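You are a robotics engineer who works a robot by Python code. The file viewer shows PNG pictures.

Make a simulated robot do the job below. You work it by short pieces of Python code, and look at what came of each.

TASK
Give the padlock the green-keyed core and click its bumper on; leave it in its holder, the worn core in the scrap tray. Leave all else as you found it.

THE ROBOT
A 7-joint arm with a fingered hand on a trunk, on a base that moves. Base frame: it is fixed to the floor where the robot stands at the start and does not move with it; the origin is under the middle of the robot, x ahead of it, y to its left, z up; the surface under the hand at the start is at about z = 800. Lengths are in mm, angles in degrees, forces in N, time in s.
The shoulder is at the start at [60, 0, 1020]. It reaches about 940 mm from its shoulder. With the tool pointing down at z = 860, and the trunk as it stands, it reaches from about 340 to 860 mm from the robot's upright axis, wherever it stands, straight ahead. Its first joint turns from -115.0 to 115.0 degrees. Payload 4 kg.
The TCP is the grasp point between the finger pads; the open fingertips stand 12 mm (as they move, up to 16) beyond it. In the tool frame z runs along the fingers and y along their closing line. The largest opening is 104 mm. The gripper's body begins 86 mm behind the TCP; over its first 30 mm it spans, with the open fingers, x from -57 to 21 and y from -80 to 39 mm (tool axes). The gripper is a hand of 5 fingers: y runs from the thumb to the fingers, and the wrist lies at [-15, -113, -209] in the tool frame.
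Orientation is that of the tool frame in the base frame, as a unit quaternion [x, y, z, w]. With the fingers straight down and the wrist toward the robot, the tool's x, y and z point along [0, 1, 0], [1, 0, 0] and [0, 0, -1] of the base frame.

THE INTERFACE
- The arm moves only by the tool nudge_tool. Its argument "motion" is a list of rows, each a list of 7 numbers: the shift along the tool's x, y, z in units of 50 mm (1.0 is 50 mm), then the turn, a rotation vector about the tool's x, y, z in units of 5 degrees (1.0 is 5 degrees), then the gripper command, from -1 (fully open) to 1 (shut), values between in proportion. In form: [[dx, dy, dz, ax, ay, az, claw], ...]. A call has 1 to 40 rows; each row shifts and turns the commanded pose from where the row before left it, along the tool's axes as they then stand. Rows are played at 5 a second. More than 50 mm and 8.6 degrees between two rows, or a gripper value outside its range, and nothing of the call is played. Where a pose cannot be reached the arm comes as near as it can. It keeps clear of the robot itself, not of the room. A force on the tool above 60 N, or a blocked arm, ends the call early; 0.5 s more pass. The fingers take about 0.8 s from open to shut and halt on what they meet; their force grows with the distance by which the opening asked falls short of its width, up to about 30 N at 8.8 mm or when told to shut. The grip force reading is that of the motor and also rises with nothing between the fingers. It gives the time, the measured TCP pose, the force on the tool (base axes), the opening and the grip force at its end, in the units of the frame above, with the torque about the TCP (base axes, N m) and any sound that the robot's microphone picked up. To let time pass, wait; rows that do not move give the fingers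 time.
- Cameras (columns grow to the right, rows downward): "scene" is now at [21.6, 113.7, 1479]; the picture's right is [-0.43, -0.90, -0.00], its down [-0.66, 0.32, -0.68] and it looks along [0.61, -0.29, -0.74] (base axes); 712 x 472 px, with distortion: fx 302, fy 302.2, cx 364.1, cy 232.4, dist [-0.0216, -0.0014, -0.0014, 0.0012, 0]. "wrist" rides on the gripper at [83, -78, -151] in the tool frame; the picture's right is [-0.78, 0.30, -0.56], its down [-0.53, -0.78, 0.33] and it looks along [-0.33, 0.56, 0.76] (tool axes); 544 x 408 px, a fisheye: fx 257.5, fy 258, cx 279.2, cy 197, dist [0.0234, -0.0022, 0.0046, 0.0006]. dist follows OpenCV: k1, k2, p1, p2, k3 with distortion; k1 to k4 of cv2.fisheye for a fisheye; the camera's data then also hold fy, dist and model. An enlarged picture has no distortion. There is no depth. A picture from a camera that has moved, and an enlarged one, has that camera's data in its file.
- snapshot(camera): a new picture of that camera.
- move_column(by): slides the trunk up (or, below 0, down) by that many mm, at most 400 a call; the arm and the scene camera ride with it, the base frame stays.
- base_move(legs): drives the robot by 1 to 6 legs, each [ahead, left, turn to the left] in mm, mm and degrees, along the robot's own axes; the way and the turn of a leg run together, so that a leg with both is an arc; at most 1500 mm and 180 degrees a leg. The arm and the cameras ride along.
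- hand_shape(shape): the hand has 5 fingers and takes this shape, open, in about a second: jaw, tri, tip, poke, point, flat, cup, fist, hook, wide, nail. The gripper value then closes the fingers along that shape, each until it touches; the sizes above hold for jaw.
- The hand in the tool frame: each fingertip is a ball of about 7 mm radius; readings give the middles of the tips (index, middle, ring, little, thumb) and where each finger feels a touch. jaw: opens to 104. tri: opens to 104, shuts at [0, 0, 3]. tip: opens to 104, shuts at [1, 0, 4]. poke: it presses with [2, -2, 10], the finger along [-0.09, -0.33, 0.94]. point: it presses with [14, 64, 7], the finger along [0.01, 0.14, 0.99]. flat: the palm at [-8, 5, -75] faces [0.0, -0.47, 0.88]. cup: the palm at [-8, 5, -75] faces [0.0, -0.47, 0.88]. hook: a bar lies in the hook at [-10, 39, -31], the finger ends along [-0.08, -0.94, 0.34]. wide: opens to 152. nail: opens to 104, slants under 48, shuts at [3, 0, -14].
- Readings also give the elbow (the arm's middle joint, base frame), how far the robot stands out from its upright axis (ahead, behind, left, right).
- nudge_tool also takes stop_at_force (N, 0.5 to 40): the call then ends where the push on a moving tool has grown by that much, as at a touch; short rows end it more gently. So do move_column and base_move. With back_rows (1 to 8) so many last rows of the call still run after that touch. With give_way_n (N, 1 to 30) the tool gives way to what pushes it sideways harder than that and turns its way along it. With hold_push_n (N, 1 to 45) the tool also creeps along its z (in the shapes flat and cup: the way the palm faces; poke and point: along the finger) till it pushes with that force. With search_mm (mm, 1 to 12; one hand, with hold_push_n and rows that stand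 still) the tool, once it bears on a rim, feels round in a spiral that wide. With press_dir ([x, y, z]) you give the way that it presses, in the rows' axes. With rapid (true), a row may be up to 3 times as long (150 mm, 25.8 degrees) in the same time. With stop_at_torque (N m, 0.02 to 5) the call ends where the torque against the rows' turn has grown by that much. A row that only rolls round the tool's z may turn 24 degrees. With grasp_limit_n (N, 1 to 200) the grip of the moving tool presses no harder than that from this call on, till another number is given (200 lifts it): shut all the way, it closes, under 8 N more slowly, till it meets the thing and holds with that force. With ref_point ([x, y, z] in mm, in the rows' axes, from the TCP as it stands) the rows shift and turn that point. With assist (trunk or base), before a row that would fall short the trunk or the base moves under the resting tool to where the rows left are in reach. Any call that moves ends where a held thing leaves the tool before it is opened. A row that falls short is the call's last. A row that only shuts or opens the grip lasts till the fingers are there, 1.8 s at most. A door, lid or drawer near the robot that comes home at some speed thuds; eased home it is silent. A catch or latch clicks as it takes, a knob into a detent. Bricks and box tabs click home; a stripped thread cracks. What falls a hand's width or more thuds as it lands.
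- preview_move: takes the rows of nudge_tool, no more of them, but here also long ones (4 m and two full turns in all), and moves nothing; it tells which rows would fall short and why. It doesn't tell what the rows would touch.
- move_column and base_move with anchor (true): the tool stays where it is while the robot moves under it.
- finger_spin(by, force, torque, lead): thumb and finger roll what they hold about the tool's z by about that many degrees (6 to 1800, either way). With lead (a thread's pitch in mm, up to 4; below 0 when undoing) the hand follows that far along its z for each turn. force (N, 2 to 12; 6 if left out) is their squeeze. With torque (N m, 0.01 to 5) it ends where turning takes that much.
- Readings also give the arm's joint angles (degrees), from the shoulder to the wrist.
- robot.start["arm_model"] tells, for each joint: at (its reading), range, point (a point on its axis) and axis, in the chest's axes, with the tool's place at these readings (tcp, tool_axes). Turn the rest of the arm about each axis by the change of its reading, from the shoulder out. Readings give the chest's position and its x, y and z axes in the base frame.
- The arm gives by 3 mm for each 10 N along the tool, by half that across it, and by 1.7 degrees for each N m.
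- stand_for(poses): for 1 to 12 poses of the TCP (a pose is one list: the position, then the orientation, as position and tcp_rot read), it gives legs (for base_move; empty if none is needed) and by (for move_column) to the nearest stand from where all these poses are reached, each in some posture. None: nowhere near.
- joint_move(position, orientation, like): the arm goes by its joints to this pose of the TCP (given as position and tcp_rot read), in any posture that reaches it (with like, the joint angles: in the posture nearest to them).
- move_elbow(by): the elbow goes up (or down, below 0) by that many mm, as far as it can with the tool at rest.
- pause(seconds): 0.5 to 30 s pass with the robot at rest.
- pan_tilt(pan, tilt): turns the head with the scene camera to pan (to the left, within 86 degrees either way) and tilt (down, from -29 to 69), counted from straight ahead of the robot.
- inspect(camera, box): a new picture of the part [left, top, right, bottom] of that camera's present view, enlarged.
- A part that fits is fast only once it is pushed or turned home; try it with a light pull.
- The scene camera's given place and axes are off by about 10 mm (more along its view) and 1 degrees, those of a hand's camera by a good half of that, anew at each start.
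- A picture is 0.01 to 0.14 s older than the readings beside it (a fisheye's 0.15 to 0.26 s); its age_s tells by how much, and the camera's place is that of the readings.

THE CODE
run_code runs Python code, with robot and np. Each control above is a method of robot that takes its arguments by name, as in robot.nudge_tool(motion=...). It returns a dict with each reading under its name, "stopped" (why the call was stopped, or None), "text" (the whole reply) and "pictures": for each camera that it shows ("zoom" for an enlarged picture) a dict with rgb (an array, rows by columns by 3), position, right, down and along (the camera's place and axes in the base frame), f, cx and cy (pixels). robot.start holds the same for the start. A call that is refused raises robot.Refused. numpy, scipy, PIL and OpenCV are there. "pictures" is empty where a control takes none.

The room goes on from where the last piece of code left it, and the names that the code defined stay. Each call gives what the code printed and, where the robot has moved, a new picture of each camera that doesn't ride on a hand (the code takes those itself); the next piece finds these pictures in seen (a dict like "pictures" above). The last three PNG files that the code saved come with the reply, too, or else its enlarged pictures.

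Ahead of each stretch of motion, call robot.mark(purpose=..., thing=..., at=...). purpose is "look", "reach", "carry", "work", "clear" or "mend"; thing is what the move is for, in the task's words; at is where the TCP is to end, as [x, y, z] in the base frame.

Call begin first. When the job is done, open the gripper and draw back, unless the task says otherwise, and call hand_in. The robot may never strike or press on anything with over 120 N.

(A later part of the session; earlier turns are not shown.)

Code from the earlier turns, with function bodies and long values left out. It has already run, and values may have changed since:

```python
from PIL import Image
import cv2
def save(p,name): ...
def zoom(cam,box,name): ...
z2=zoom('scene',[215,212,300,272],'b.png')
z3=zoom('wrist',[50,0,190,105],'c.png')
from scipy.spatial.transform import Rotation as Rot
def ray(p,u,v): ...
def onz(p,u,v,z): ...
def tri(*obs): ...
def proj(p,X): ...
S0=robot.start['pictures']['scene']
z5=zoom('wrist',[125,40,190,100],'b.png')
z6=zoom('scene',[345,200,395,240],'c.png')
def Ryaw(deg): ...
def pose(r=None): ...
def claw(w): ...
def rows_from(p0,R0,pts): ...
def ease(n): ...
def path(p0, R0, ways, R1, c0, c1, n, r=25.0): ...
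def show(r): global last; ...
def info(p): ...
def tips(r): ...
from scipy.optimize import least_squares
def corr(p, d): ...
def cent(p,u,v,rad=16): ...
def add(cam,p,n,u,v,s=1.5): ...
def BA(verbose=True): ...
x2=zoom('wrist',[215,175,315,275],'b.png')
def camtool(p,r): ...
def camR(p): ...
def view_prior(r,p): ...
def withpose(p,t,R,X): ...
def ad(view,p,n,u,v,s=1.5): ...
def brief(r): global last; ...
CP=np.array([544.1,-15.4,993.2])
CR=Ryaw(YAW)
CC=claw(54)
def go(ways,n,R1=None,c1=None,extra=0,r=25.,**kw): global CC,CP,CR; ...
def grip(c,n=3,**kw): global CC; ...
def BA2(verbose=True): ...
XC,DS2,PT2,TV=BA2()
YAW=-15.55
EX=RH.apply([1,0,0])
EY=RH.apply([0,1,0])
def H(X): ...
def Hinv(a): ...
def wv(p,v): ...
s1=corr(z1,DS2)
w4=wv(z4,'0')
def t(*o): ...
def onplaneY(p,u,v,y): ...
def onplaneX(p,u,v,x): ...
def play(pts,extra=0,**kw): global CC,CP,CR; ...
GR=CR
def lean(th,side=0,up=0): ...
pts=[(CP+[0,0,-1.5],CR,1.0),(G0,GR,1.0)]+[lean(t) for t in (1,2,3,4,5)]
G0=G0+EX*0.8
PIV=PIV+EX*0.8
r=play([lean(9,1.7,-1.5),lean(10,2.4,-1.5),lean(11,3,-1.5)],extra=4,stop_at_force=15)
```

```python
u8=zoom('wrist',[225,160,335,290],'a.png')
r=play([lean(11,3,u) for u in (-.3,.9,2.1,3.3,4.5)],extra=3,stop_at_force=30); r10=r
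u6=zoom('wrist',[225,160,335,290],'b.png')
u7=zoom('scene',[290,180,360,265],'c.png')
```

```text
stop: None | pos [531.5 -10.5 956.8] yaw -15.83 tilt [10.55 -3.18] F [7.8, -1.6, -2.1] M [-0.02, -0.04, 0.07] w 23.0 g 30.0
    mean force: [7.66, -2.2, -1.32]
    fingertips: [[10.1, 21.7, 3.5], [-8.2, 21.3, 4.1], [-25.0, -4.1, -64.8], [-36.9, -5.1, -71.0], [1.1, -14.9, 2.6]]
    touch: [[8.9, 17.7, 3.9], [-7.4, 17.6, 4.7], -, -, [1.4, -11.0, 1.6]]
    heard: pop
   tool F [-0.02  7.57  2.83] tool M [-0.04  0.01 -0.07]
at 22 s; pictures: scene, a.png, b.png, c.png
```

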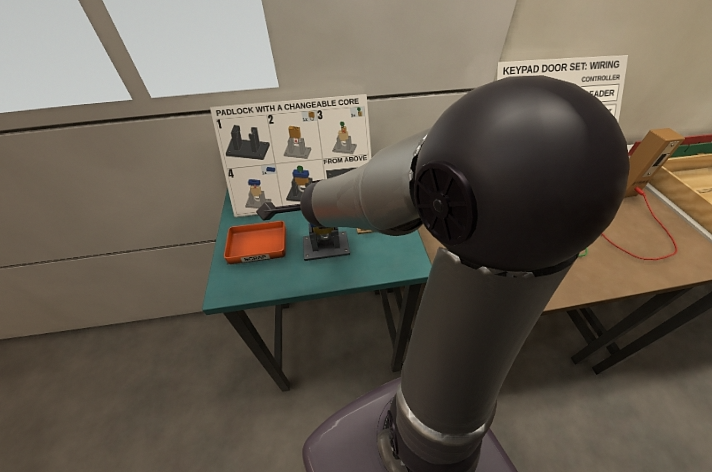

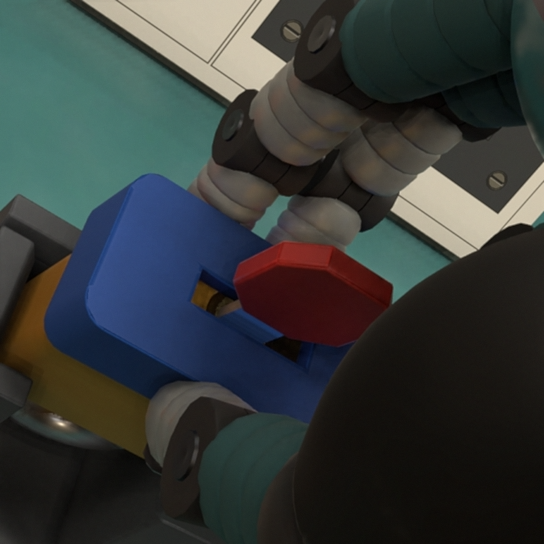

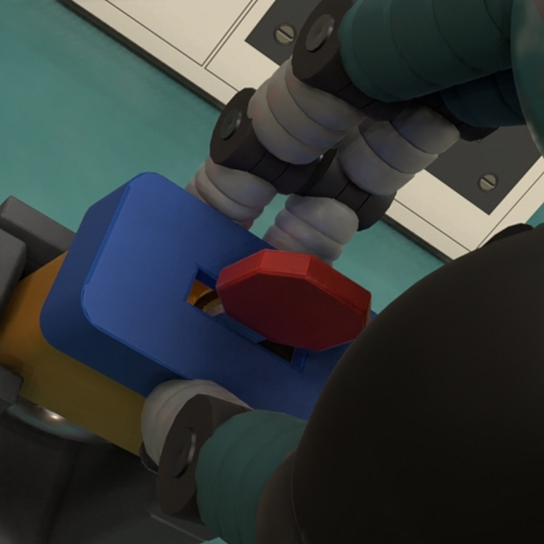

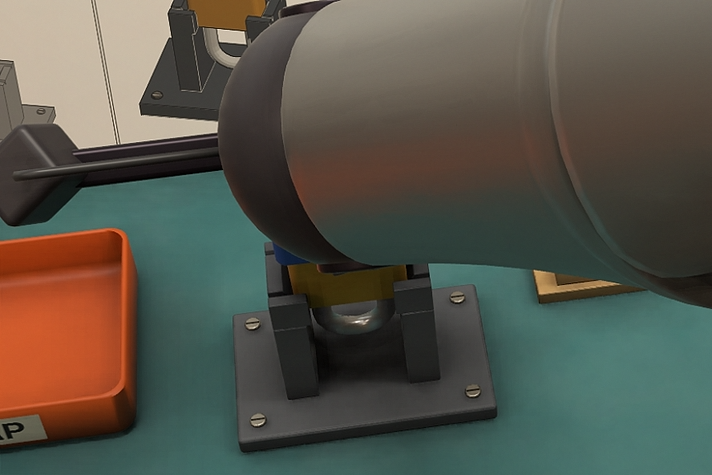

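```python
r=play([lean(10,2,4.6),lean(8,0.8,4.8),lean(5.5,0.2,5),lean(3,0,5.2),lean(1,0,5.5),lean(0,0,6)],extra=4,stop_at_force=15); r11=r
W11=robot.snapshot(camera='wrist')['pictures']['wrist']
u5=zoom('wrist',[130,130,350,330],'a.png')
u6=zoom('wrist',[225,160,335,290],'b.png')
u7=zoom('scene',[290,180,360,265],'c.png')
```

```text
stop: None | pos [543.  -14.  957.4] yaw -15.85 tilt [0. 0.] F [-1.9, -0.2, -0.4] M [0.03, 0.0, 0.04] w 21.7 g 30.4
    mean force: [-1.59, -0.38, -0.24]
    fingertips: [[10.4, 22.0, 4.1], [-7.1, 21.0, 4.9], [-25.0, -4.1, -64.8], [-36.9, -5.1, -71.0], [2.4, -17.0, 2.7]]
    touch: [[9.8, 17.0, 3.6], [-7.7, 17.6, 4.5], -, -, [2.1, -11.5, 4.1]]
   tool F [-0.8  -1.43  0.24] tool M [ 0.01  0.03 -0.04]
at 25 s; pictures: scene, a.png, b.png, c.png
```

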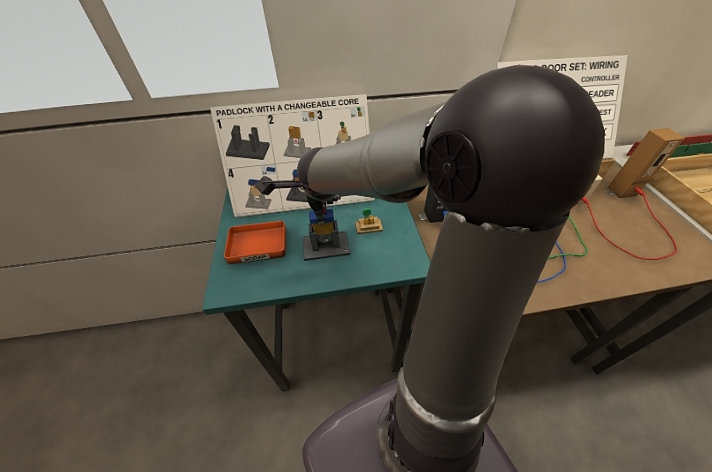

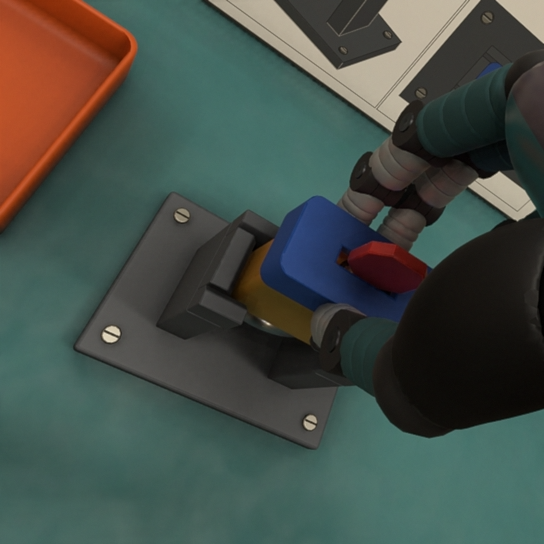

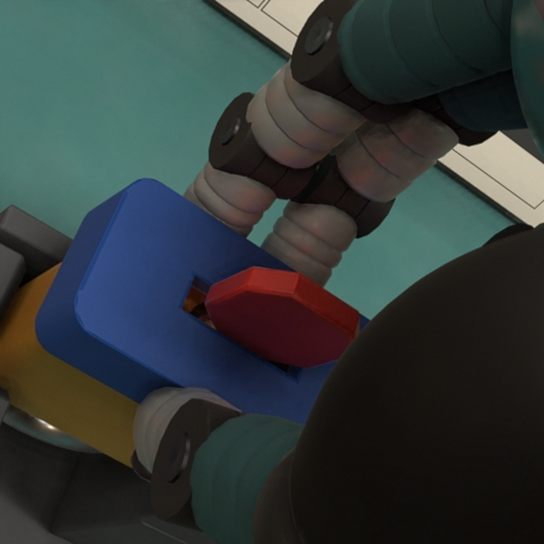

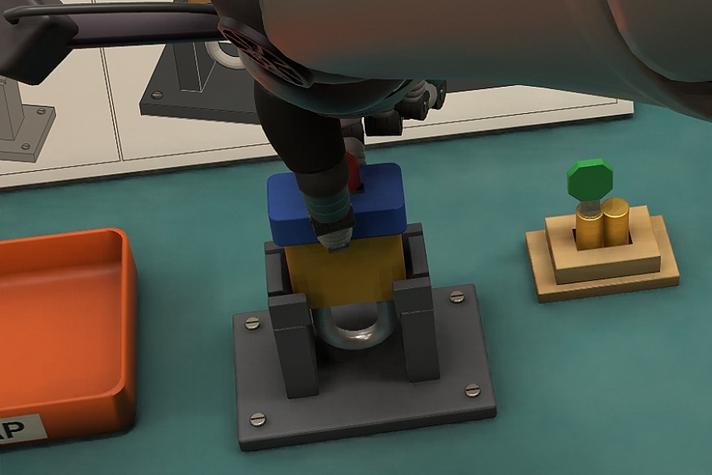

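```python
print('plate bottom FR',t((s1,516,400),(w4,358,483)))
print('stand bottom',t((corr(z6,DS2),503,369),(wv(z5,'0'),335,482)),t((corr(z6,DS2),206,407),(wv(z5,'0'),137,283)))
Sc=corr(S0,DS2)
for n,(u,v) in dict(fl=(203,310),fr=(435,277),cardL=(234,217),cardR=(374,200)).items(): print(n,H(onz(Sc,u,v,846)))
s2=corr(z2,DS2); w3=wv(z3,'0')
print('tray',t((s2,95,360),(w3,90,140)),t((s2,560,300),(w3,243,297)),t((s2,135,122),(w3,243,174)))
robot.mark(purpose='carry',thing='bumper',at=list(map(float,Hinv([0,-100,858]))))
BUMP_ON=(CP+CR.apply([-.3,-.5,0]),CR)   # commanded pose with the bumper 6 mm off its seat
b=BUMP_ON[0]
r=play([(b+[0,0,h],CR,1.0) for h in (1.5,4.5,9,14,19,24,29,34,39,44,49,53,55)],stop_at_force=4); r12=r
W12=robot.snapshot(camera='wrist')['pictures']['wrist']
t1=zoom('wrist',[130,150,350,330],'a.png')
t2=zoom('wrist',[180,215,270,295],'b.png')
t3=zoom('scene',[290,180,360,265],'c.png')
```

```text
plate bottom FR (array([-58.69, -36.67, 841.83]), [1.0, 1.0])
stand bottom (array([-161.97,   29.78,  842.75]), [0.7, 0.7]) (array([-90.7 ,  28.73, 843.21]), [0.0, 0.0])
fl [ 293.65 -142.33  846.  ]
fr [-256.61 -146.15  846.  ]
cardL [257.75 156.97 846.  ]
cardR [-162.96  158.03  846.  ]
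tray (array([252.86, -17.03, 871.61]), [0.5, 0.5]) (array([107.78, -17.12, 870.29]), [0.9, 0.9]) (array([251.86,  84.4 , 876.11]), [0.1, 0.1])
stop: None | pos [ 543.5  -13.  1013.1] yaw -15.94 tilt [0.09 0.07] F [0.3, 0.0, 0.0] M [-0.01, -0.04, 0.04] w 21.9 g 30.2
    fingertips: [[10.4, 22.0, 4.1], [-7.1, 21.0, 4.9], [-25.0, -4.1, -64.8], [-36.9, -5.1, -71.0], [2.4, -17.0, 2.7]]
    touch: [[9.7, 18.0, 4.0], [-7.8, 16.8, 4.2], -, -, [1.8, -11.9, 2.8]]
   tool F [0.08 0.29 0.  ] tool M [-0.04  0.   -0.04]
at 28 s; pictures: scene, a.png, b.png, c.png
```

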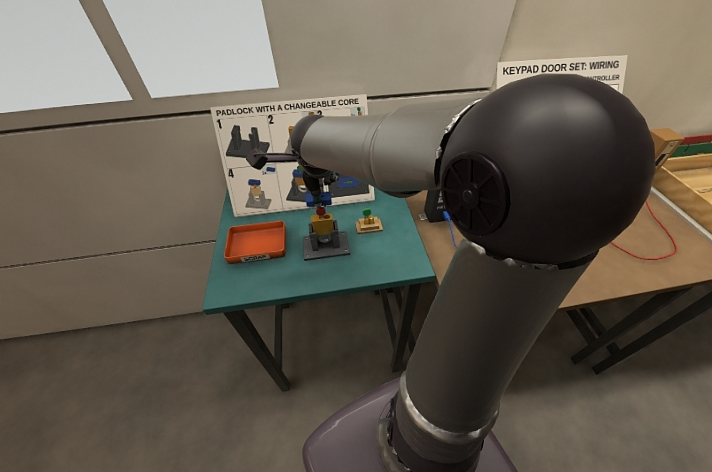

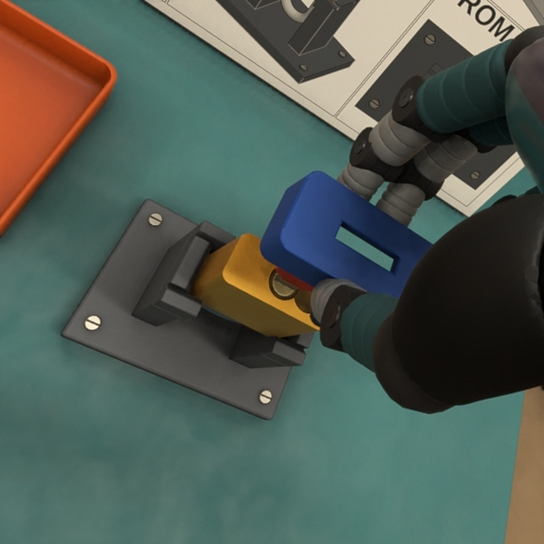

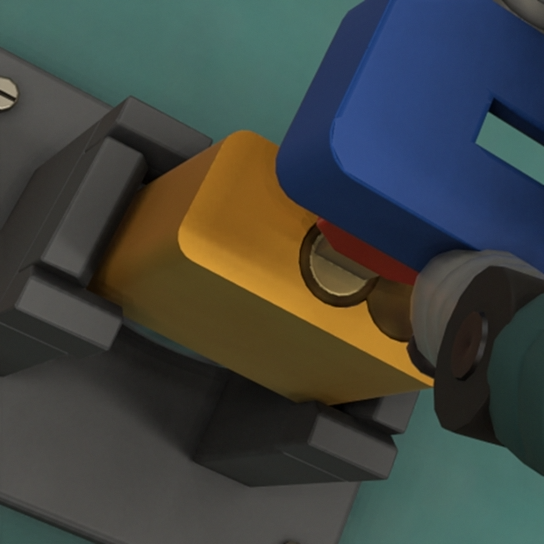

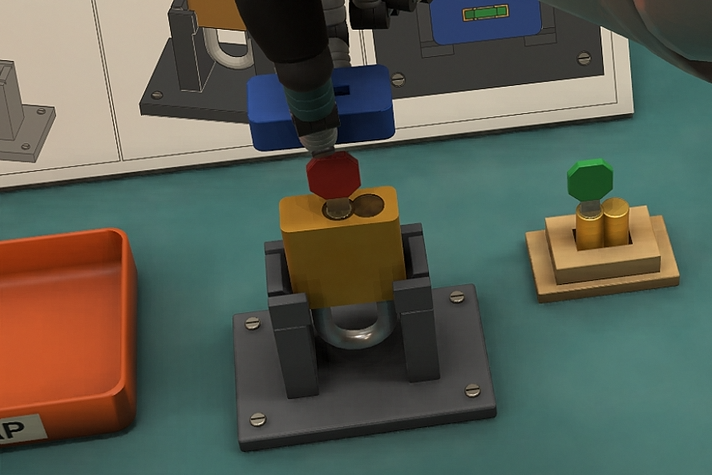

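```python
SPOT=Hinv([70,-88,0])
def at(P,z): return np.array([P[0],P[1],z],float)
robot.mark(purpose='carry',thing='bumper',at=list(map(float,at(SPOT,855))))
ways=[at(SPOT,1010),at(SPOT,864)]
pts=path(CP,CR,ways,CR,1,1,12,r=70)
pv=robot.preview_move(motion=rows_from(CP,CR,pts+[(at(SPOT,850),CR,1)])); print(pv['text'])
if 'every row is in reach' in pv['text']:
    r=play(pts); r13=r
    r=play([(at(SPOT,z),CR,1.0) for z in np.arange(862,847,-1.5)],stop_at_force=2); r14=r
    W14=robot.snapshot(camera='wrist')['pictures']['wrist']
    t1=zoom('wrist',[130,100,350,330],'a.png')
    t3=zoom('scene',[250,200,380,310],'c.png')
```

```text
every row is in reach
fingertips at the last pose, as now bent (base frame): [[500.0, 84.0, 845.0], [495.0, 66.0, 845.0], [465.0, 57.0, 914.0], [462.0, 45.0, 920.0], [461.0, 85.0, 846.0]]
stop: None | pos [475.9  78.1 861. ] yaw -15.94 tilt [0.09 0.07] F [0.7, 0.2, -0.6] M [0.01, 0.01, 0.01] w 21.5 g 30.7
    fingertips: [[10.4, 22.0, 4.1], [-9.3, 20.4, 4.1], [-25.0, -4.1, -64.8], [-36.9, -5.1, -71.0], [0.8, -16.9, 2.7]]
    touch: [[9.8, 16.6, 4.4], [-9.0, 15.9, 3.9], -, -, [1.7, -12.7, 3.1]]
   tool F [0.38 0.62 0.6 ] tool M [ 0.01  0.01 -0.01]
stop: stopped in row 9: the force on the tool changed by as much as was asked; the commanded pose now lies on the row's line, as far along as the tool got | pos [477.2  78.6 853.7] yaw -15.94 tilt [0.09 0.07] F [0.3, 0.3, 1.4] M [0.0, -0.02, 0.0] w 21.8 g 29.8
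    fingertips: [[10.4, 22.0, 4.1], [-9.1, 21.2, 3.1], [-25.0, -4.1, -64.8], [-36.9, -5.1, -71.0], [0.8, -16.9, 2.7]]
    touch: [[10.7, 17.0, 4.2], [-8.7, 16.9, 2.5], -, -, [0.7, -12.3, 3.5]]
    stopped in row 9: the force on the tool changed by as much as was asked; the commanded pose now lies on the row's line, as far along as the tool got
!! stopped; CP not updated
   tool F [ 0.37  0.21 -1.4 ] tool M [-0.02  0.01 -0.  ]
at 33 s; pictures: scene, a.png, c.png
```

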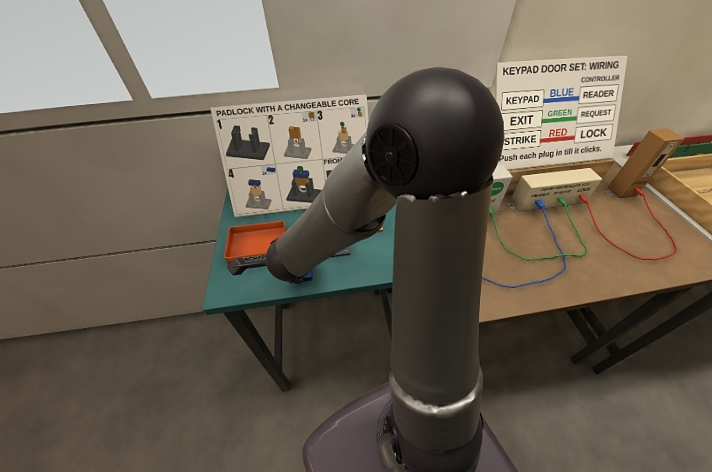

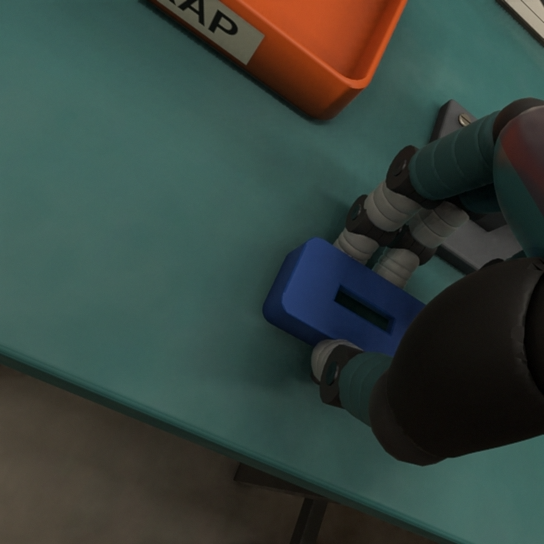

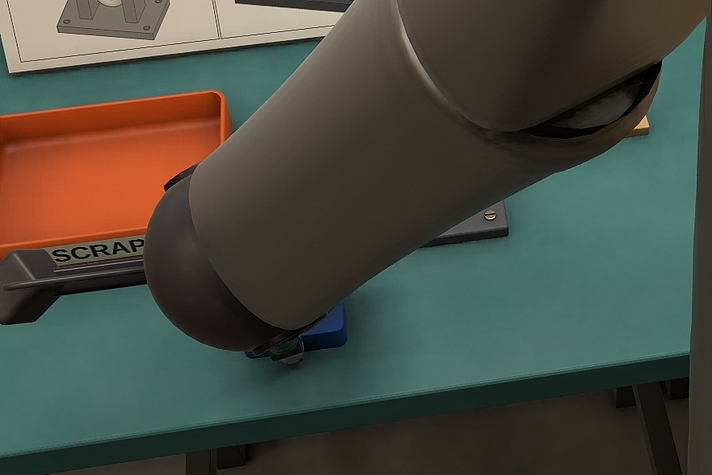

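```python
CP=at(SPOT,853.5); BUMP_DOWN=(CP.copy(),CR)
q2=wv(x2,'2')
print('key top edge',[onplaneY(q2,*uv,-2.5) for uv in ((165,368),(213,380),(126,383),(283,421),(249,448),(290,440))])
print('key (scene)',[onplaneY(s1,*uv,-2.5) for uv in ((285,59),(320,57),(270,76),(338,70),(271,101),(339,97),(288,115),(325,112))])
g6=corr(z6,DS2); g5=wv(z5,'0')
for a,b in (((287,120),(272,127)),((333,115),(300,118+7)),((363,133),(334,196)),((266,143),(268,163))): print(t((g6,*a),(g5,*b)))
print('l2',H(PT2['l2']),[H(PT2[k]) for k in ('tFL','tFR','tBL','tBR')])
```

```text
key top edge [array([ 10.81,  -2.5 , 981.39]), array([  5.6 ,  -2.5 , 985.87]), array([ 10.97,  -2.5 , 969.43]), array([ -6.31,  -2.5 , 985.28]), array([ -9.92,  -2.5 , 970.06]), array([-10.6 ,  -2.5 , 980.48])]
key (scene) [array([  4.54,  -2.5 , 987.49]), array([ -6.52,  -2.5 , 986.55]), array([ 10.12,  -2.5 , 980.95]), array([-11.62,  -2.5 , 980.  ]), array([ 11.16,  -2.5 , 969.94]), array([-10.73,  -2.5 , 968.04]), array([  6.49,  -2.5 , 962.76]), array([ -5.54,  -2.5 , 962.08])]
(array([-113.54,   44.89,  914.57]), [1.8, 1.8])
(array([-122.71,   41.55,  921.85]), [1.2, 1.2])
(array([-130.87,   47.26,  908.32]), [0.3, 0.3])
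(array([-109.95,   49.9 ,  900.91]), [3.6, 3.6])
l2 [-133.02   49.38  883.25] [array([-99.76,  32.19, 862.34]), array([-152.47,   32.25,  862.36]), array([-100.2 ,   67.85,  862.35]), array([-152.71,   67.82,  862.35])]
at 33 s; pictures: none, as the robot has not moved
```

```python
robot.mark(purpose='clear',thing='bumper',at=list(map(float,at(SPOT,900))))
r=play([(CP+[0,0,0.3],CR,claw(34)),(CP+[0,0,0.6],CR,claw(44)),(CP+[0,0,1],CR,claw(44))]); r15=r
t1=zoom('wrist',[130,100,350,330],'a.png')
KEY=Hinv([0,-0.8,977.5])
robot.mark(purpose='reach',thing='worn core',at=list(map(float,KEY)))
pts=path(CP,CR,[at(SPOT,1012),at(KEY,1012),KEY],Ryaw(YAW),claw(44),claw(44),17,r=55)
# narrow the fingers only once clear of the bumper
pts=[(p,R,claw(44-16*np.clip((i-4)/8,0,1))) for i,(p,R,c) in enumerate(pts)]
print(np.array([H(p[0]) for p in pts]))
r=play(pts); r16=r
W16=robot.snapshot(camera='wrist')['pictures']['wrist']
k1=zoom('wrist',[130,130,350,330],'a.png')
k2=zoom('wrist',[215,180,325,290],'b.png')
k3=zoom('scene',[280,180,380,295],'c.png')
```

```text
stop: None | pos [476.8  78.8 854.1] yaw -15.94 tilt [0.09 0.07] F [-0.3, 0.1, -0.1] M [0.02, 0.04, 0.01] w 43.6 g 0.0
    fingertips: [[8.2, 28.5, 3.9], [-8.6, 29.1, 3.7], [-24.9, -7.5, -55.3], [-36.2, -7.6, -61.9], [0.3, -30.0, 2.7]]
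   tool F [ 0.01 -0.32  0.1 ] tool M [ 0.04  0.01 -0.01]
[[  70.    -88.    856.82]
 [  70.    -88.    863.7 ]
 [  70.    -88.    874.92]
 [  70.    -88.    890.07]
 [  70.    -88.    908.66]
 [  70.    -88.    930.05]
 [  70.    -88.    953.5 ]
 [  68.34  -85.94  977.99]
 [  60.53  -76.21  999.4 ]
 [  46.82  -59.13 1010.21]
 [  32.21  -40.93 1011.95]
 [  18.85  -24.28 1010.81]
 [   7.48  -10.12 1007.05]
 [   0.32   -1.2   997.87]
 [  -0.     -0.8   986.7 ]
 [  -0.     -0.8   979.82]
 [  -0.     -0.8   977.5 ]]
stop: None | pos [542.6 -12.  978.3] yaw -15.94 tilt [0. 0.] F [0.2, -0.5, 0.1] M [-0.02, 0.05, 0.01] w 29.0 g 0.1
    fingertips: [[8.6, 21.6, 3.3], [-8.4, 21.2, 4.7], [-24.9, -7.5, -54.8], [-36.0, -7.1, -61.4], [0.2, -20.8, 3.1]]
   tool F [-0.43  0.33 -0.1 ] tool M [ 0.04 -0.03 -0.01]
at 39 s; pictures: scene, a.png, b.png, c.png
```

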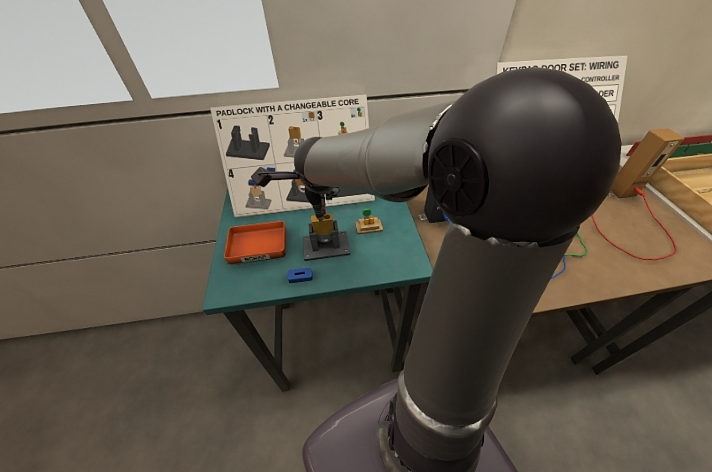

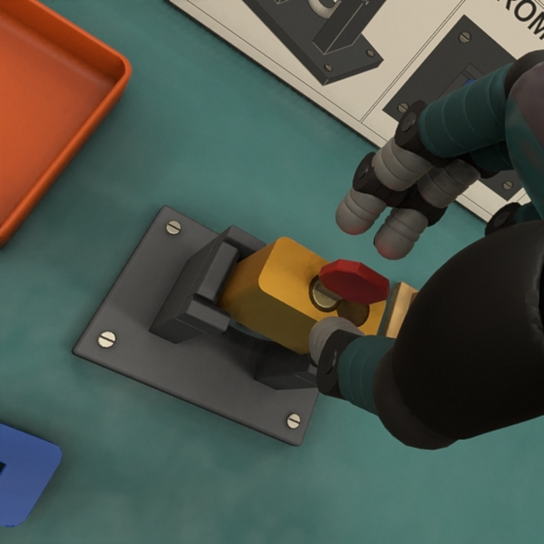

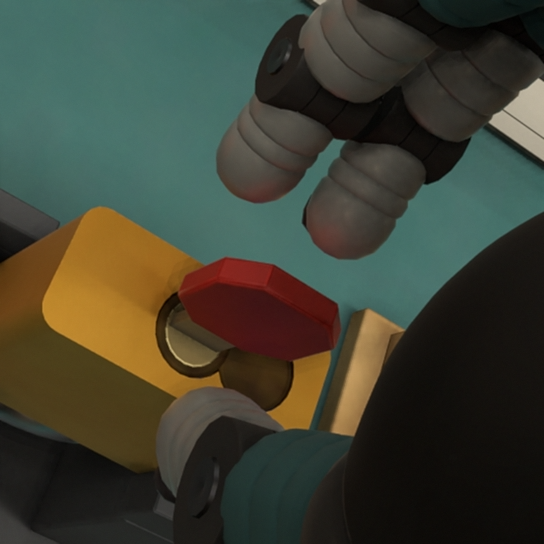

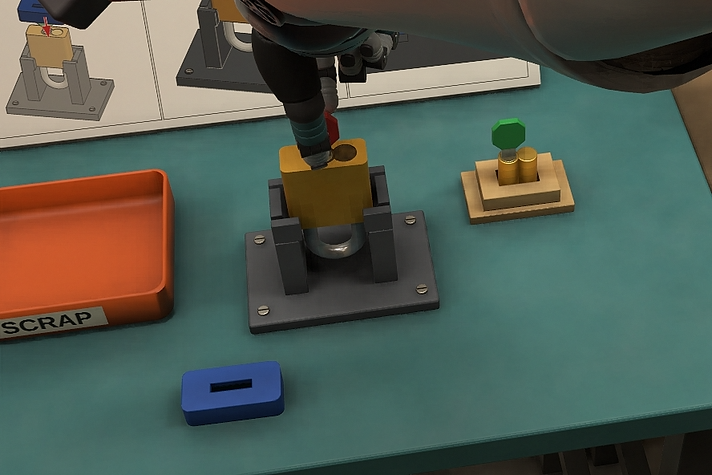

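```python
def locate(r,W,obs,sp=1.0,sr=0.12):
    t0,R0=view_prior(r,W)
    def f(x):
        t=t0+x[:3]; R=R0*Rot.from_rotvec(np.radians(x[3:])); res=[]
        for p,X,u,v,s in obs:
            res+=list((proj(withpose(p,t,R,XC),PT2[X] if isinstance(X,str) else X)[0]-[u,v])/s)
        return np.r_[res,x[:3]/sp,x[3:]/sr]
    s=least_squares(f,np.zeros(6)); x=s.x
    print('locate res',np.round(s.fun[:-6],1),'d',x)
    t=t0+x[:3]; R=R0*Rot.from_rotvec(np.radians(x[3:])); M=R.as_matrix()
    print('  TCP in holder frame',H(t),'yaw %.2f'%np.degrees(np.arctan2(M[1,1],M[0,1])),'tilt',M[:2,2]*57.3)
    return t,R
def screws(p,r,W,names=('FL','BL','FR'),rad=12):
    t0,R0=view_prior(r,W); out=[]
    for n in names:
        uv=proj(withpose(p,t0,R0,XC),PT2[n])[0]; uv=cent(p,*uv,rad=rad+3); uv=cent(p,*uv,rad=rad); out.append((p,n,*uv,0.7))
    return out
T16=locate(r16,W16,screws(k1,r16,W16))
def overlay(p,T,polys,name,scale=2):
    q=withpose(p,*T,XC) if T is not None else p
    im=cv2.resize(p['rgb'],None,fx=scale,fy=scale,interpolation=cv2.INTER_CUBIC)
    for P in polys:
        uv=(proj(q,P)+.5)*scale-.5
        cv2.polylines(im,[np.round(uv*16).astype(np.int32)],True,(255,255,255),1,cv2.LINE_AA,4)
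    Image.fromarray(im).save(name)
def octa(x,y,z,w=22.4,h=23.5):
    a=w/2;b=h/2;k=.5
    return [Hinv([x+u,y,z+v]) for u,v in ((a,b*k),(a*k,b),(-a*k,b),(-a,b*k),(-a,-b*k),(-a*k,-b),(a*k,-b),(a,-b*k))]
def circ(x,y,z,r): return [Hinv([x+r*np.cos(a),y+r*np.sin(a),z]) for a in np.linspace(0,2*np.pi,40)]
def rect(x,y,z,a,b): return [Hinv([x+u*a/2,y+v*b/2,z]) for u,v in ((1,1),(1,-1),(-1,-1),(-1,1))]
overlay(k2,T16,[octa(0,-2.5,974),circ(0,0,953,7),circ(-13,0,953,7),rect(0,0,953,50,22)],'a.png')
```

```text
locate res [-0.1 -0.   0.4 -0.  -0.1  0.2] d [-0.33 -0.96  0.27 -0.   -0.03  0.03]
  TCP in holder frame [  0.35   0.1  978.22] yaw -15.88 tilt [-0.01 -0.04]
at 39 s; pictures: a.png
```

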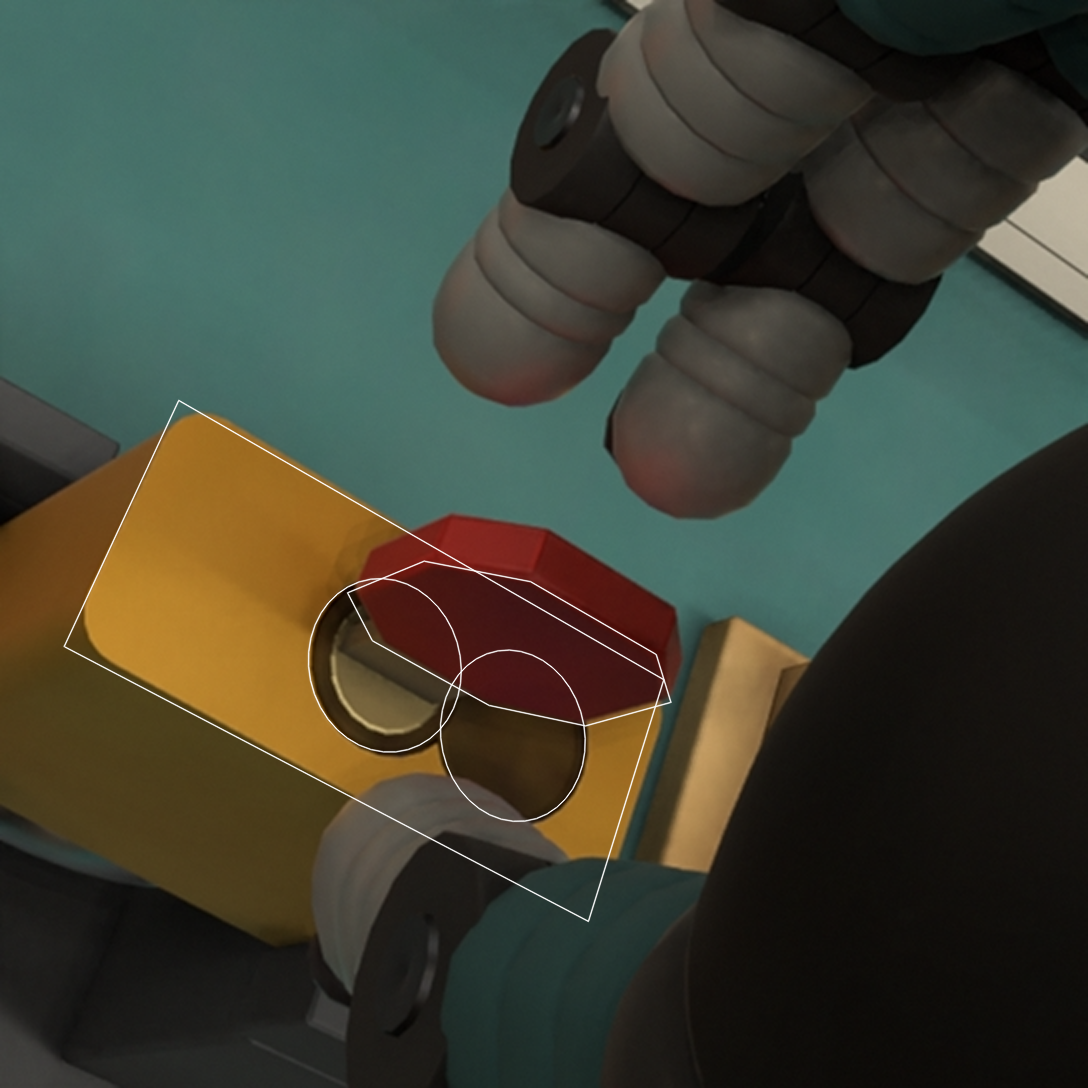

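```python
r=play([(CP,CR,claw(14)),(CP,CR,1.0)],extra=2,grasp_limit_n=16); r17=r
W17=robot.snapshot(camera='wrist')['pictures']['wrist']
k4=zoom('wrist',[130,130,350,330],'a.png')
k5=zoom('wrist',[215,180,325,290],'b.png')
T17=locate(r17,W17,screws(k4,r17,W17))
overlay(k5,T17,[octa(0,-2.5,974),circ(0,0,953,7),circ(-13,0,953,7),rect(0,0,953,50,22)],'b.png')
```

```text
stop: None | pos [542.8 -11.8 978. ] yaw -15.78 tilt [ 0.23 -0.11] F [2.1, 0.4, 0.4] M [0.0, -0.01, 0.04] w 0.0 g 15.7
    mean force: [0.63, 0.05, 0.06]
    fingertips: [[9.1, 3.9, 2.6], [-9.9, 7.7, 3.7], [-22.9, -8.2, -63.7], [-37.3, -6.3, -70.2], [0.7, -5.3, 2.3]]
    touch: [[6.5, 5.3, 7.7], [-7.5, 4.1, 3.7], -, -, [-1.1, 0.2, 1.9]]
   tool F [ 0.22  0.59 -0.06] tool M [-0.01  0.   -0.04]
locate res [ 0.1  0.1  0.2  0.3 -0.4 -0.2] d [-0.56  0.05 -0.62  0.01  0.    0.  ]
  TCP in holder frame [  1.12  -0.38 977.5 ] yaw -15.79 tilt [ 0.17 -0.13]
at 42 s; pictures: scene, a.png, b.png
```

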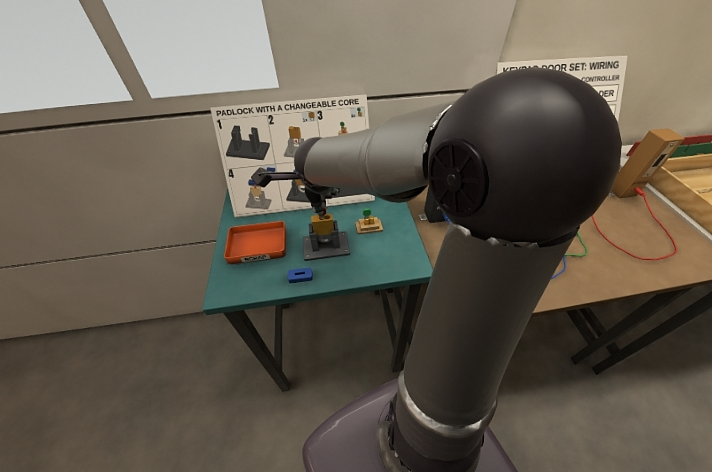

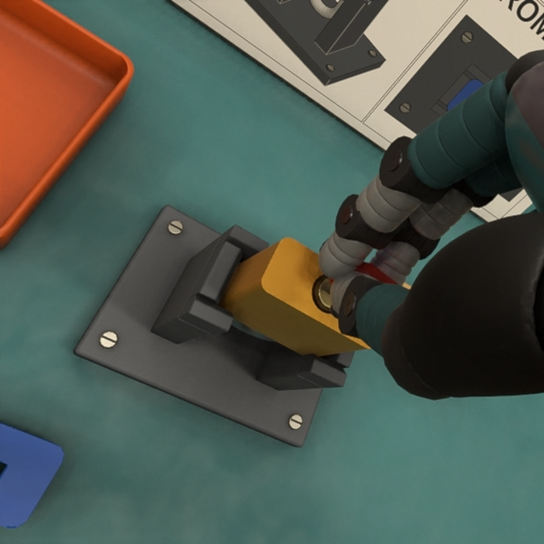

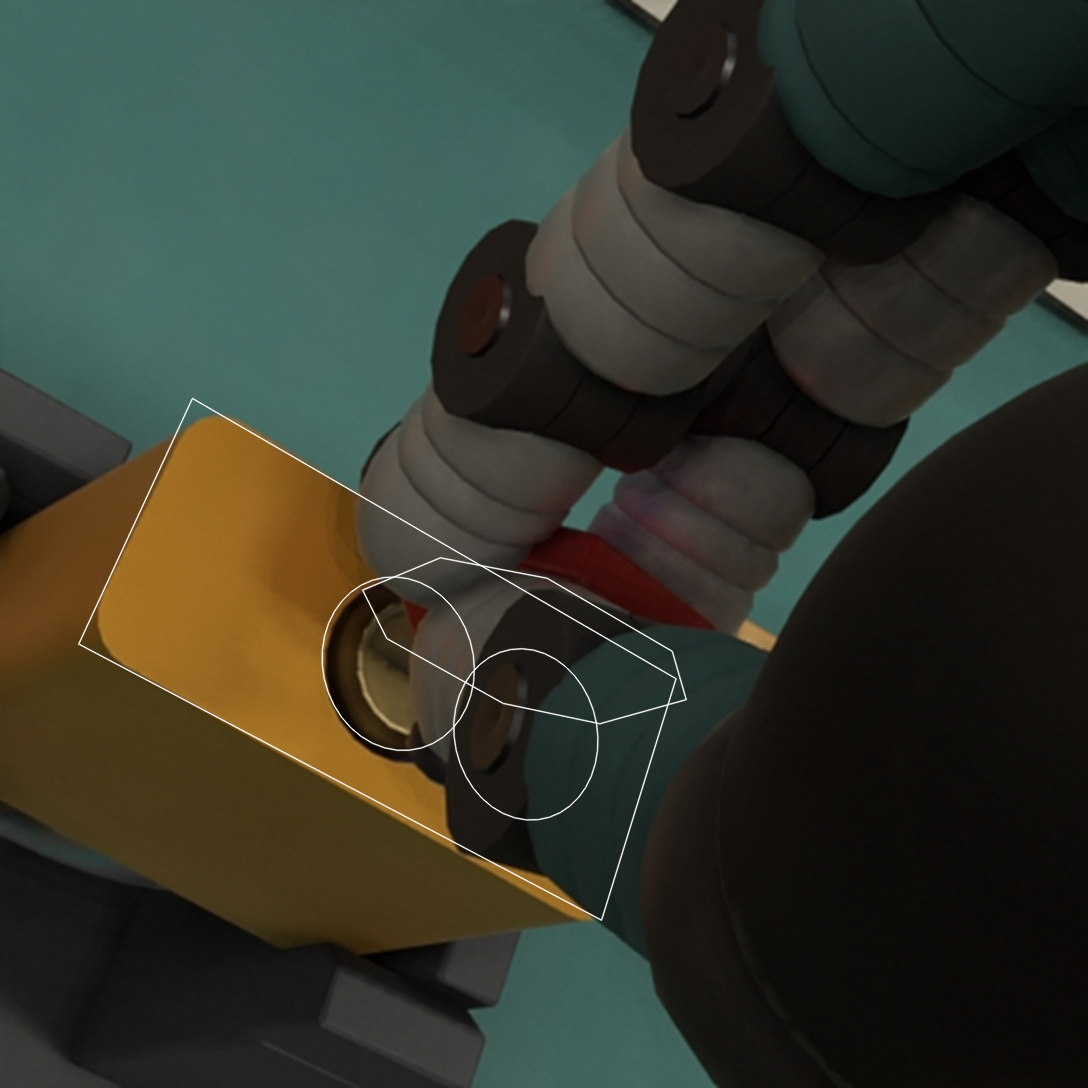

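```python
robot.mark(purpose='mend',thing='worn core',at=list(map(float,KEY)))
r=robot.hand_shape(shape='tip'); brief(r); CC=-1; r18=r
W18=robot.snapshot(camera='wrist')['pictures']['wrist']
k4=zoom('wrist',[130,130,350,330],'a.png')
k5=zoom('wrist',[215,180,325,290],'b.png')
T18=locate(r18,W18,screws(k4,r18,W18))
overlay(k5,T18,[octa(0,-2.5,974),circ(0,0,953,7),circ(-13,0,953,7),rect(0,0,953,50,22)],'b.png')
```

```text
stop: None | pos [542.4 -12.2 978.1] yaw -15.85 tilt [ 0.16 -0.02] F [0.0, 0.7, 0.6] M [-0.01, -0.02, -0.01] w 94.6 g 0.0
    fingertips: [[1.9, 52.9, 4.6], [-8.9, -5.5, -44.0], [-24.9, -6.7, -56.6], [-36.0, -8.4, -64.5], [-0.6, -56.6, 3.1]]
locate res [-0.1 -1.2 -0.5 -0.1  0.7  1.7] d [-1.11 -0.05  1.02  0.04 -0.02  0.07]
  TCP in holder frame [  0.56  -1.18 979.08] yaw -15.92 tilt [ 0.05 -0.07]
at 43 s; pictures: scene, a.png, b.png
```

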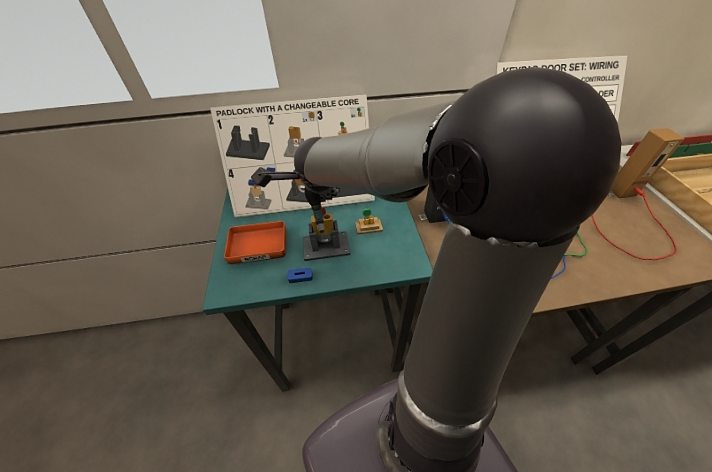

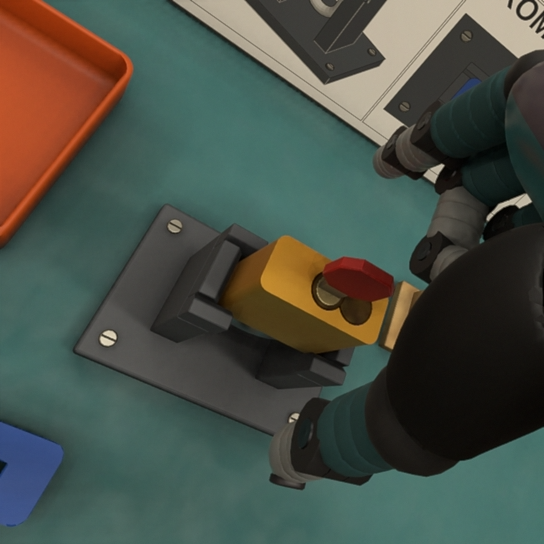

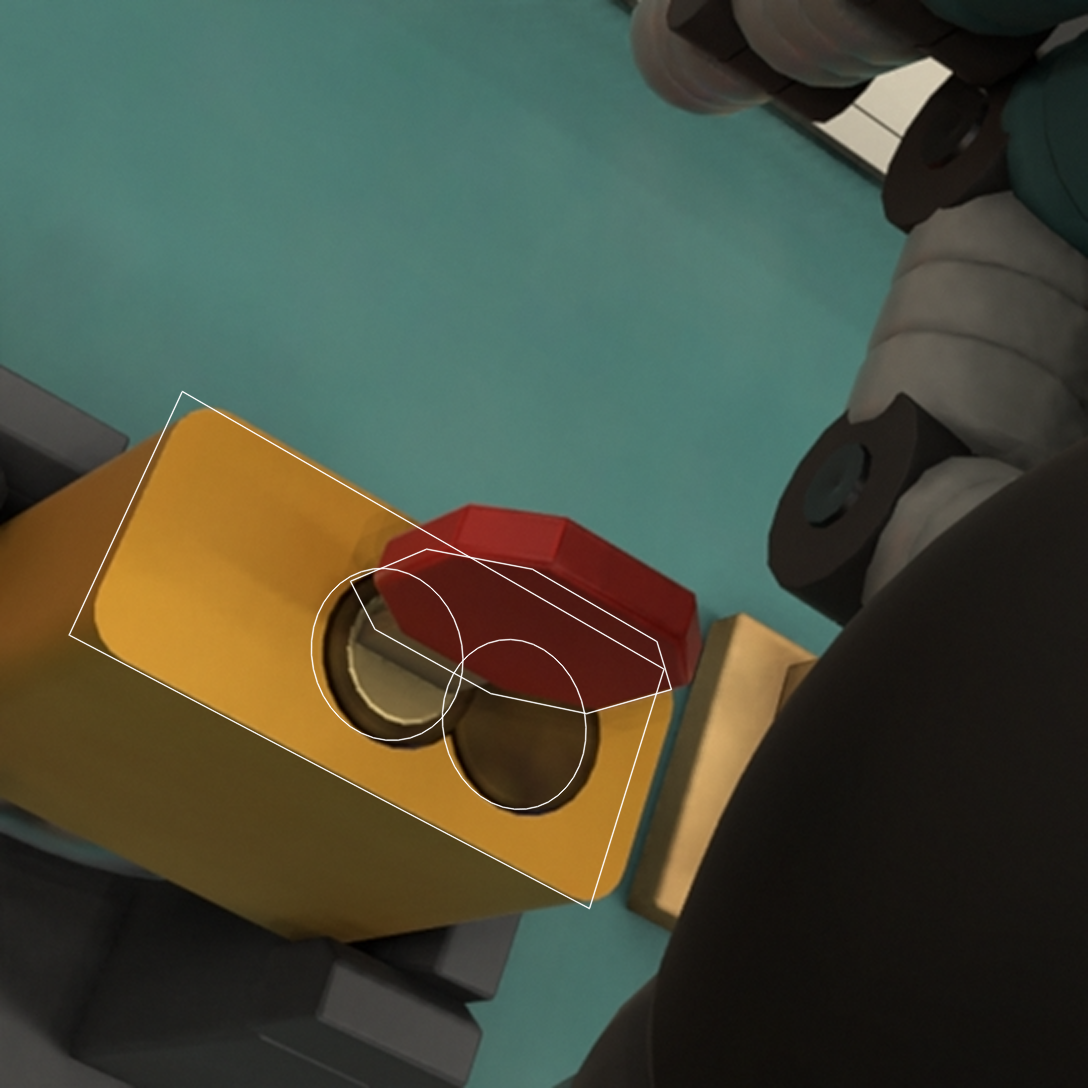

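```python
robot.mark(purpose='reach',thing='worn core',at=list(map(float,KEY-EX*1.8)))
K2=CP-EX*1.8
r=play([(CP-EX*.9,CR,claw(60)),(K2,CR,claw(30)),(K2,CR,claw(14)),(K2,CR,claw(10)),(K2,CR,1.0)],extra=2,grasp_limit_n=16); r19=r
W19=robot.snapshot(camera='wrist')['pictures']['wrist']
k6=zoom('wrist',[130,130,350,330],'a.png')
k7=zoom('wrist',[215,180,325,290],'b.png')
T19=locate(r19,W19,screws(k6,r19,W19))
overlay(k7,T19,[octa(0,-2.5,974),circ(0,0,953,7),circ(-13,0,953,7),rect(0,0,953,50,22)],'b.png')
k8=zoom('scene',[295,185,355,240],'c.png')
```

```text
stop: None | pos [543.3 -12.8 977.9] yaw -15.85 tilt [ 0.16 -0.02] F [0.3, 0.3, 0.3] M [0.02, -0.04, 0.02] w 6.6 g 16.1
    mean force: [0.43, -0.42, -0.07]
    fingertips: [[1.7, 6.4, 2.7], [-8.9, -2.6, -56.1], [-25.1, -6.0, -64.1], [-36.4, -6.5, -68.8], [0.4, -8.0, 1.0]]
    touch: [[0.0, 1.8, 2.9], -, -, -, [-0.4, -2.6, 1.1]]
   tool F [-0.29  0.53  0.07] tool M [-0.03  0.03 -0.02]
locate res [ 0.1 -0.1  0.5  0.3 -0.5 -0. ] d [-0.34 -0.63 -0.44  0.   -0.01  0.03]
  TCP in holder frame [ -0.37   0.42 977.36] yaw -15.87 tilt [ 0.07 -0.06]
at 47 s; pictures: scene, a.png, b.png, c.png
```

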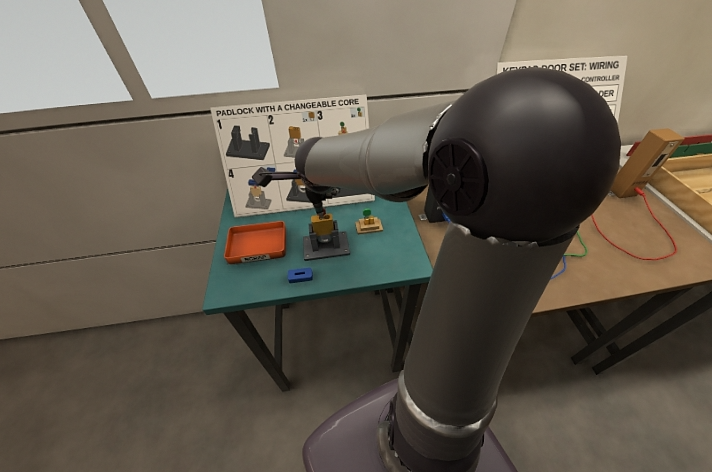

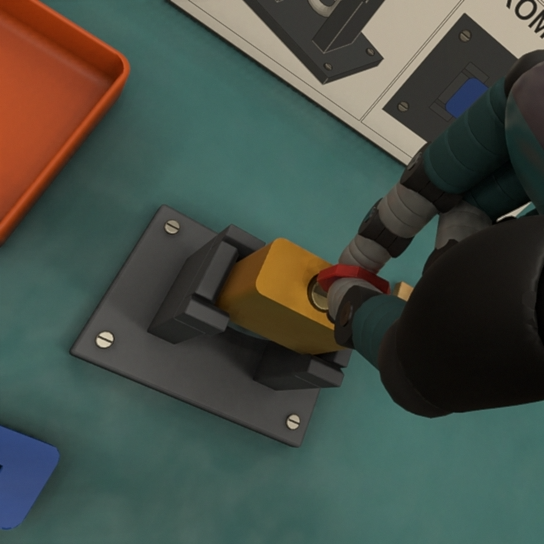

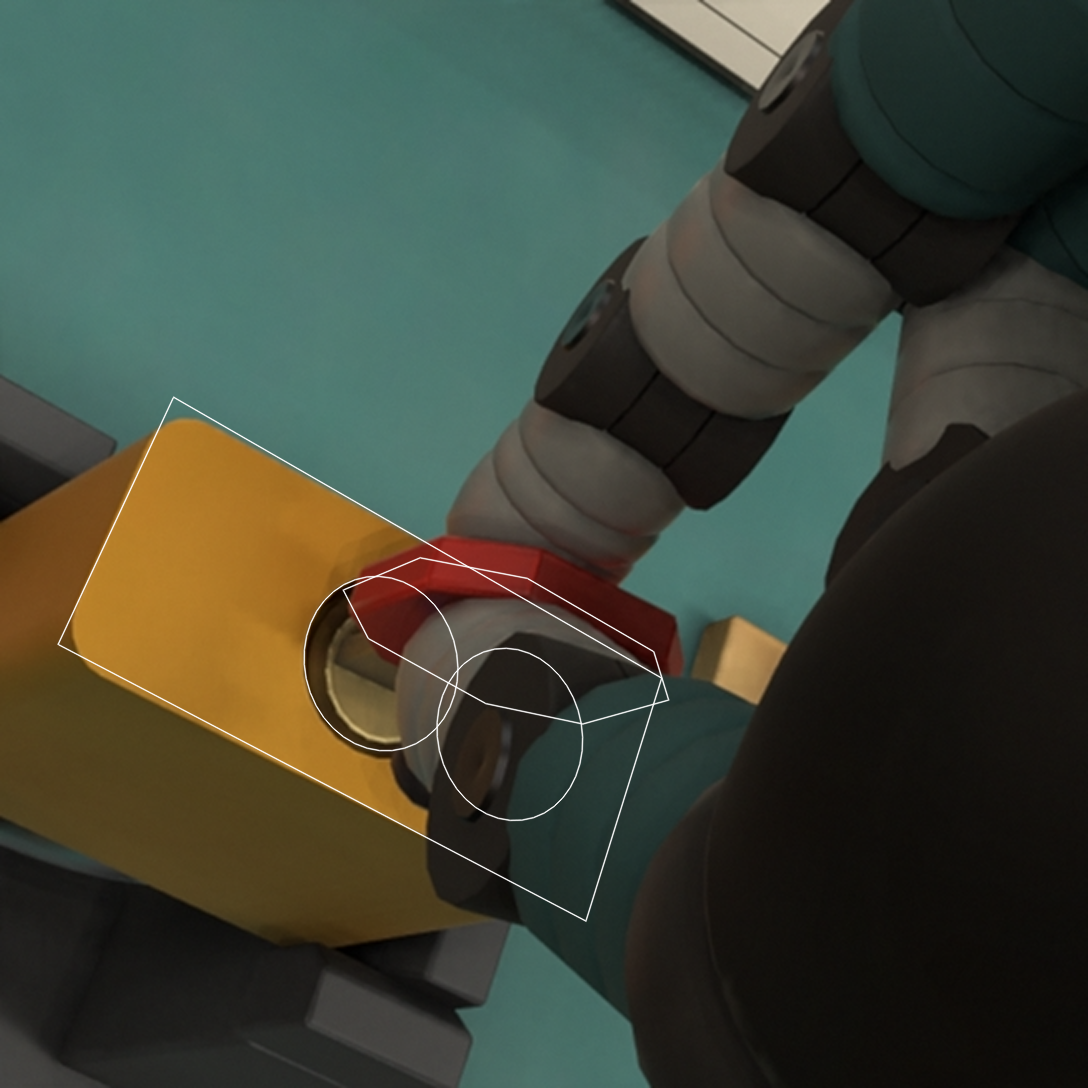

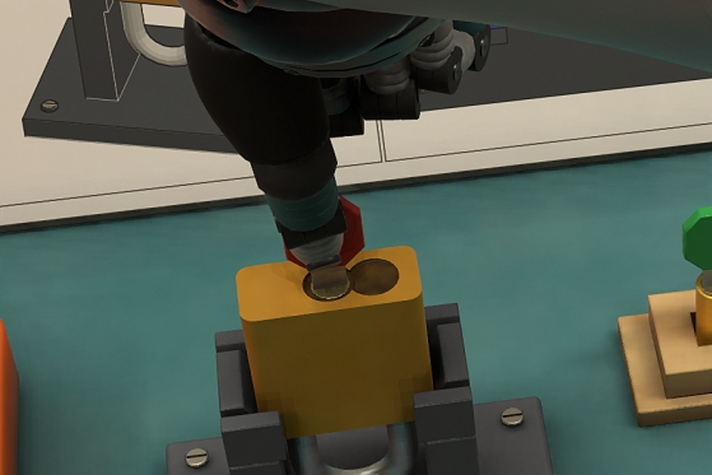

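```python
CORE_IN=(CP.copy(),CR)
robot.mark(purpose='work',thing='worn core',at=list(map(float,CP+[0,0,46])))
b=CP-EY*0.0
r=play([(b+[0,0,h],CR,1.0) for h in (1.5,4.5,9,14,19,24,29,34,39,43,46)],stop_at_force=3.5); r20=r
W20=robot.snapshot(camera='wrist')['pictures']['wrist']
m1=zoom('wrist',[130,130,350,330],'a.png')
m2=zoom('wrist',[200,195,300,295],'b.png')
m3=zoom('scene',[295,175,355,235],'c.png')
T20=locate(r20,W20,screws(m1,r20,W20))
```

```text
stop: None | pos [ 541.6  -14.3 1024.3] yaw -15.78 tilt [ 0.16 -0.02] F [0.0, -0.3, -0.1] M [0.0, 0.01, 0.04] w 5.7 g 15.8
    fingertips: [[1.3, 6.2, 3.3], [-8.9, -1.6, -58.9], [-24.6, -5.2, -65.0], [-36.7, -5.2, -69.9], [-0.1, -7.9, 2.1]]
    touch: [[0.9, 2.3, 3.4], -, -, -, [0.2, -1.7, 2.0]]
   tool F [-0.29  0.08  0.1 ] tool M [ 0.01 -0.   -0.04]
locate res [ 0.2  0.1  0.4  0.2 -0.4 -0. ] d [-0.44 -1.11 -0.19  0.   -0.04  0.02]
  TCP in holder frame [  -2.87   -0.56 1023.83] yaw -15.82 tilt [ 0.07 -0.07]
at 50 s; pictures: scene, a.png, b.png, c.png
```

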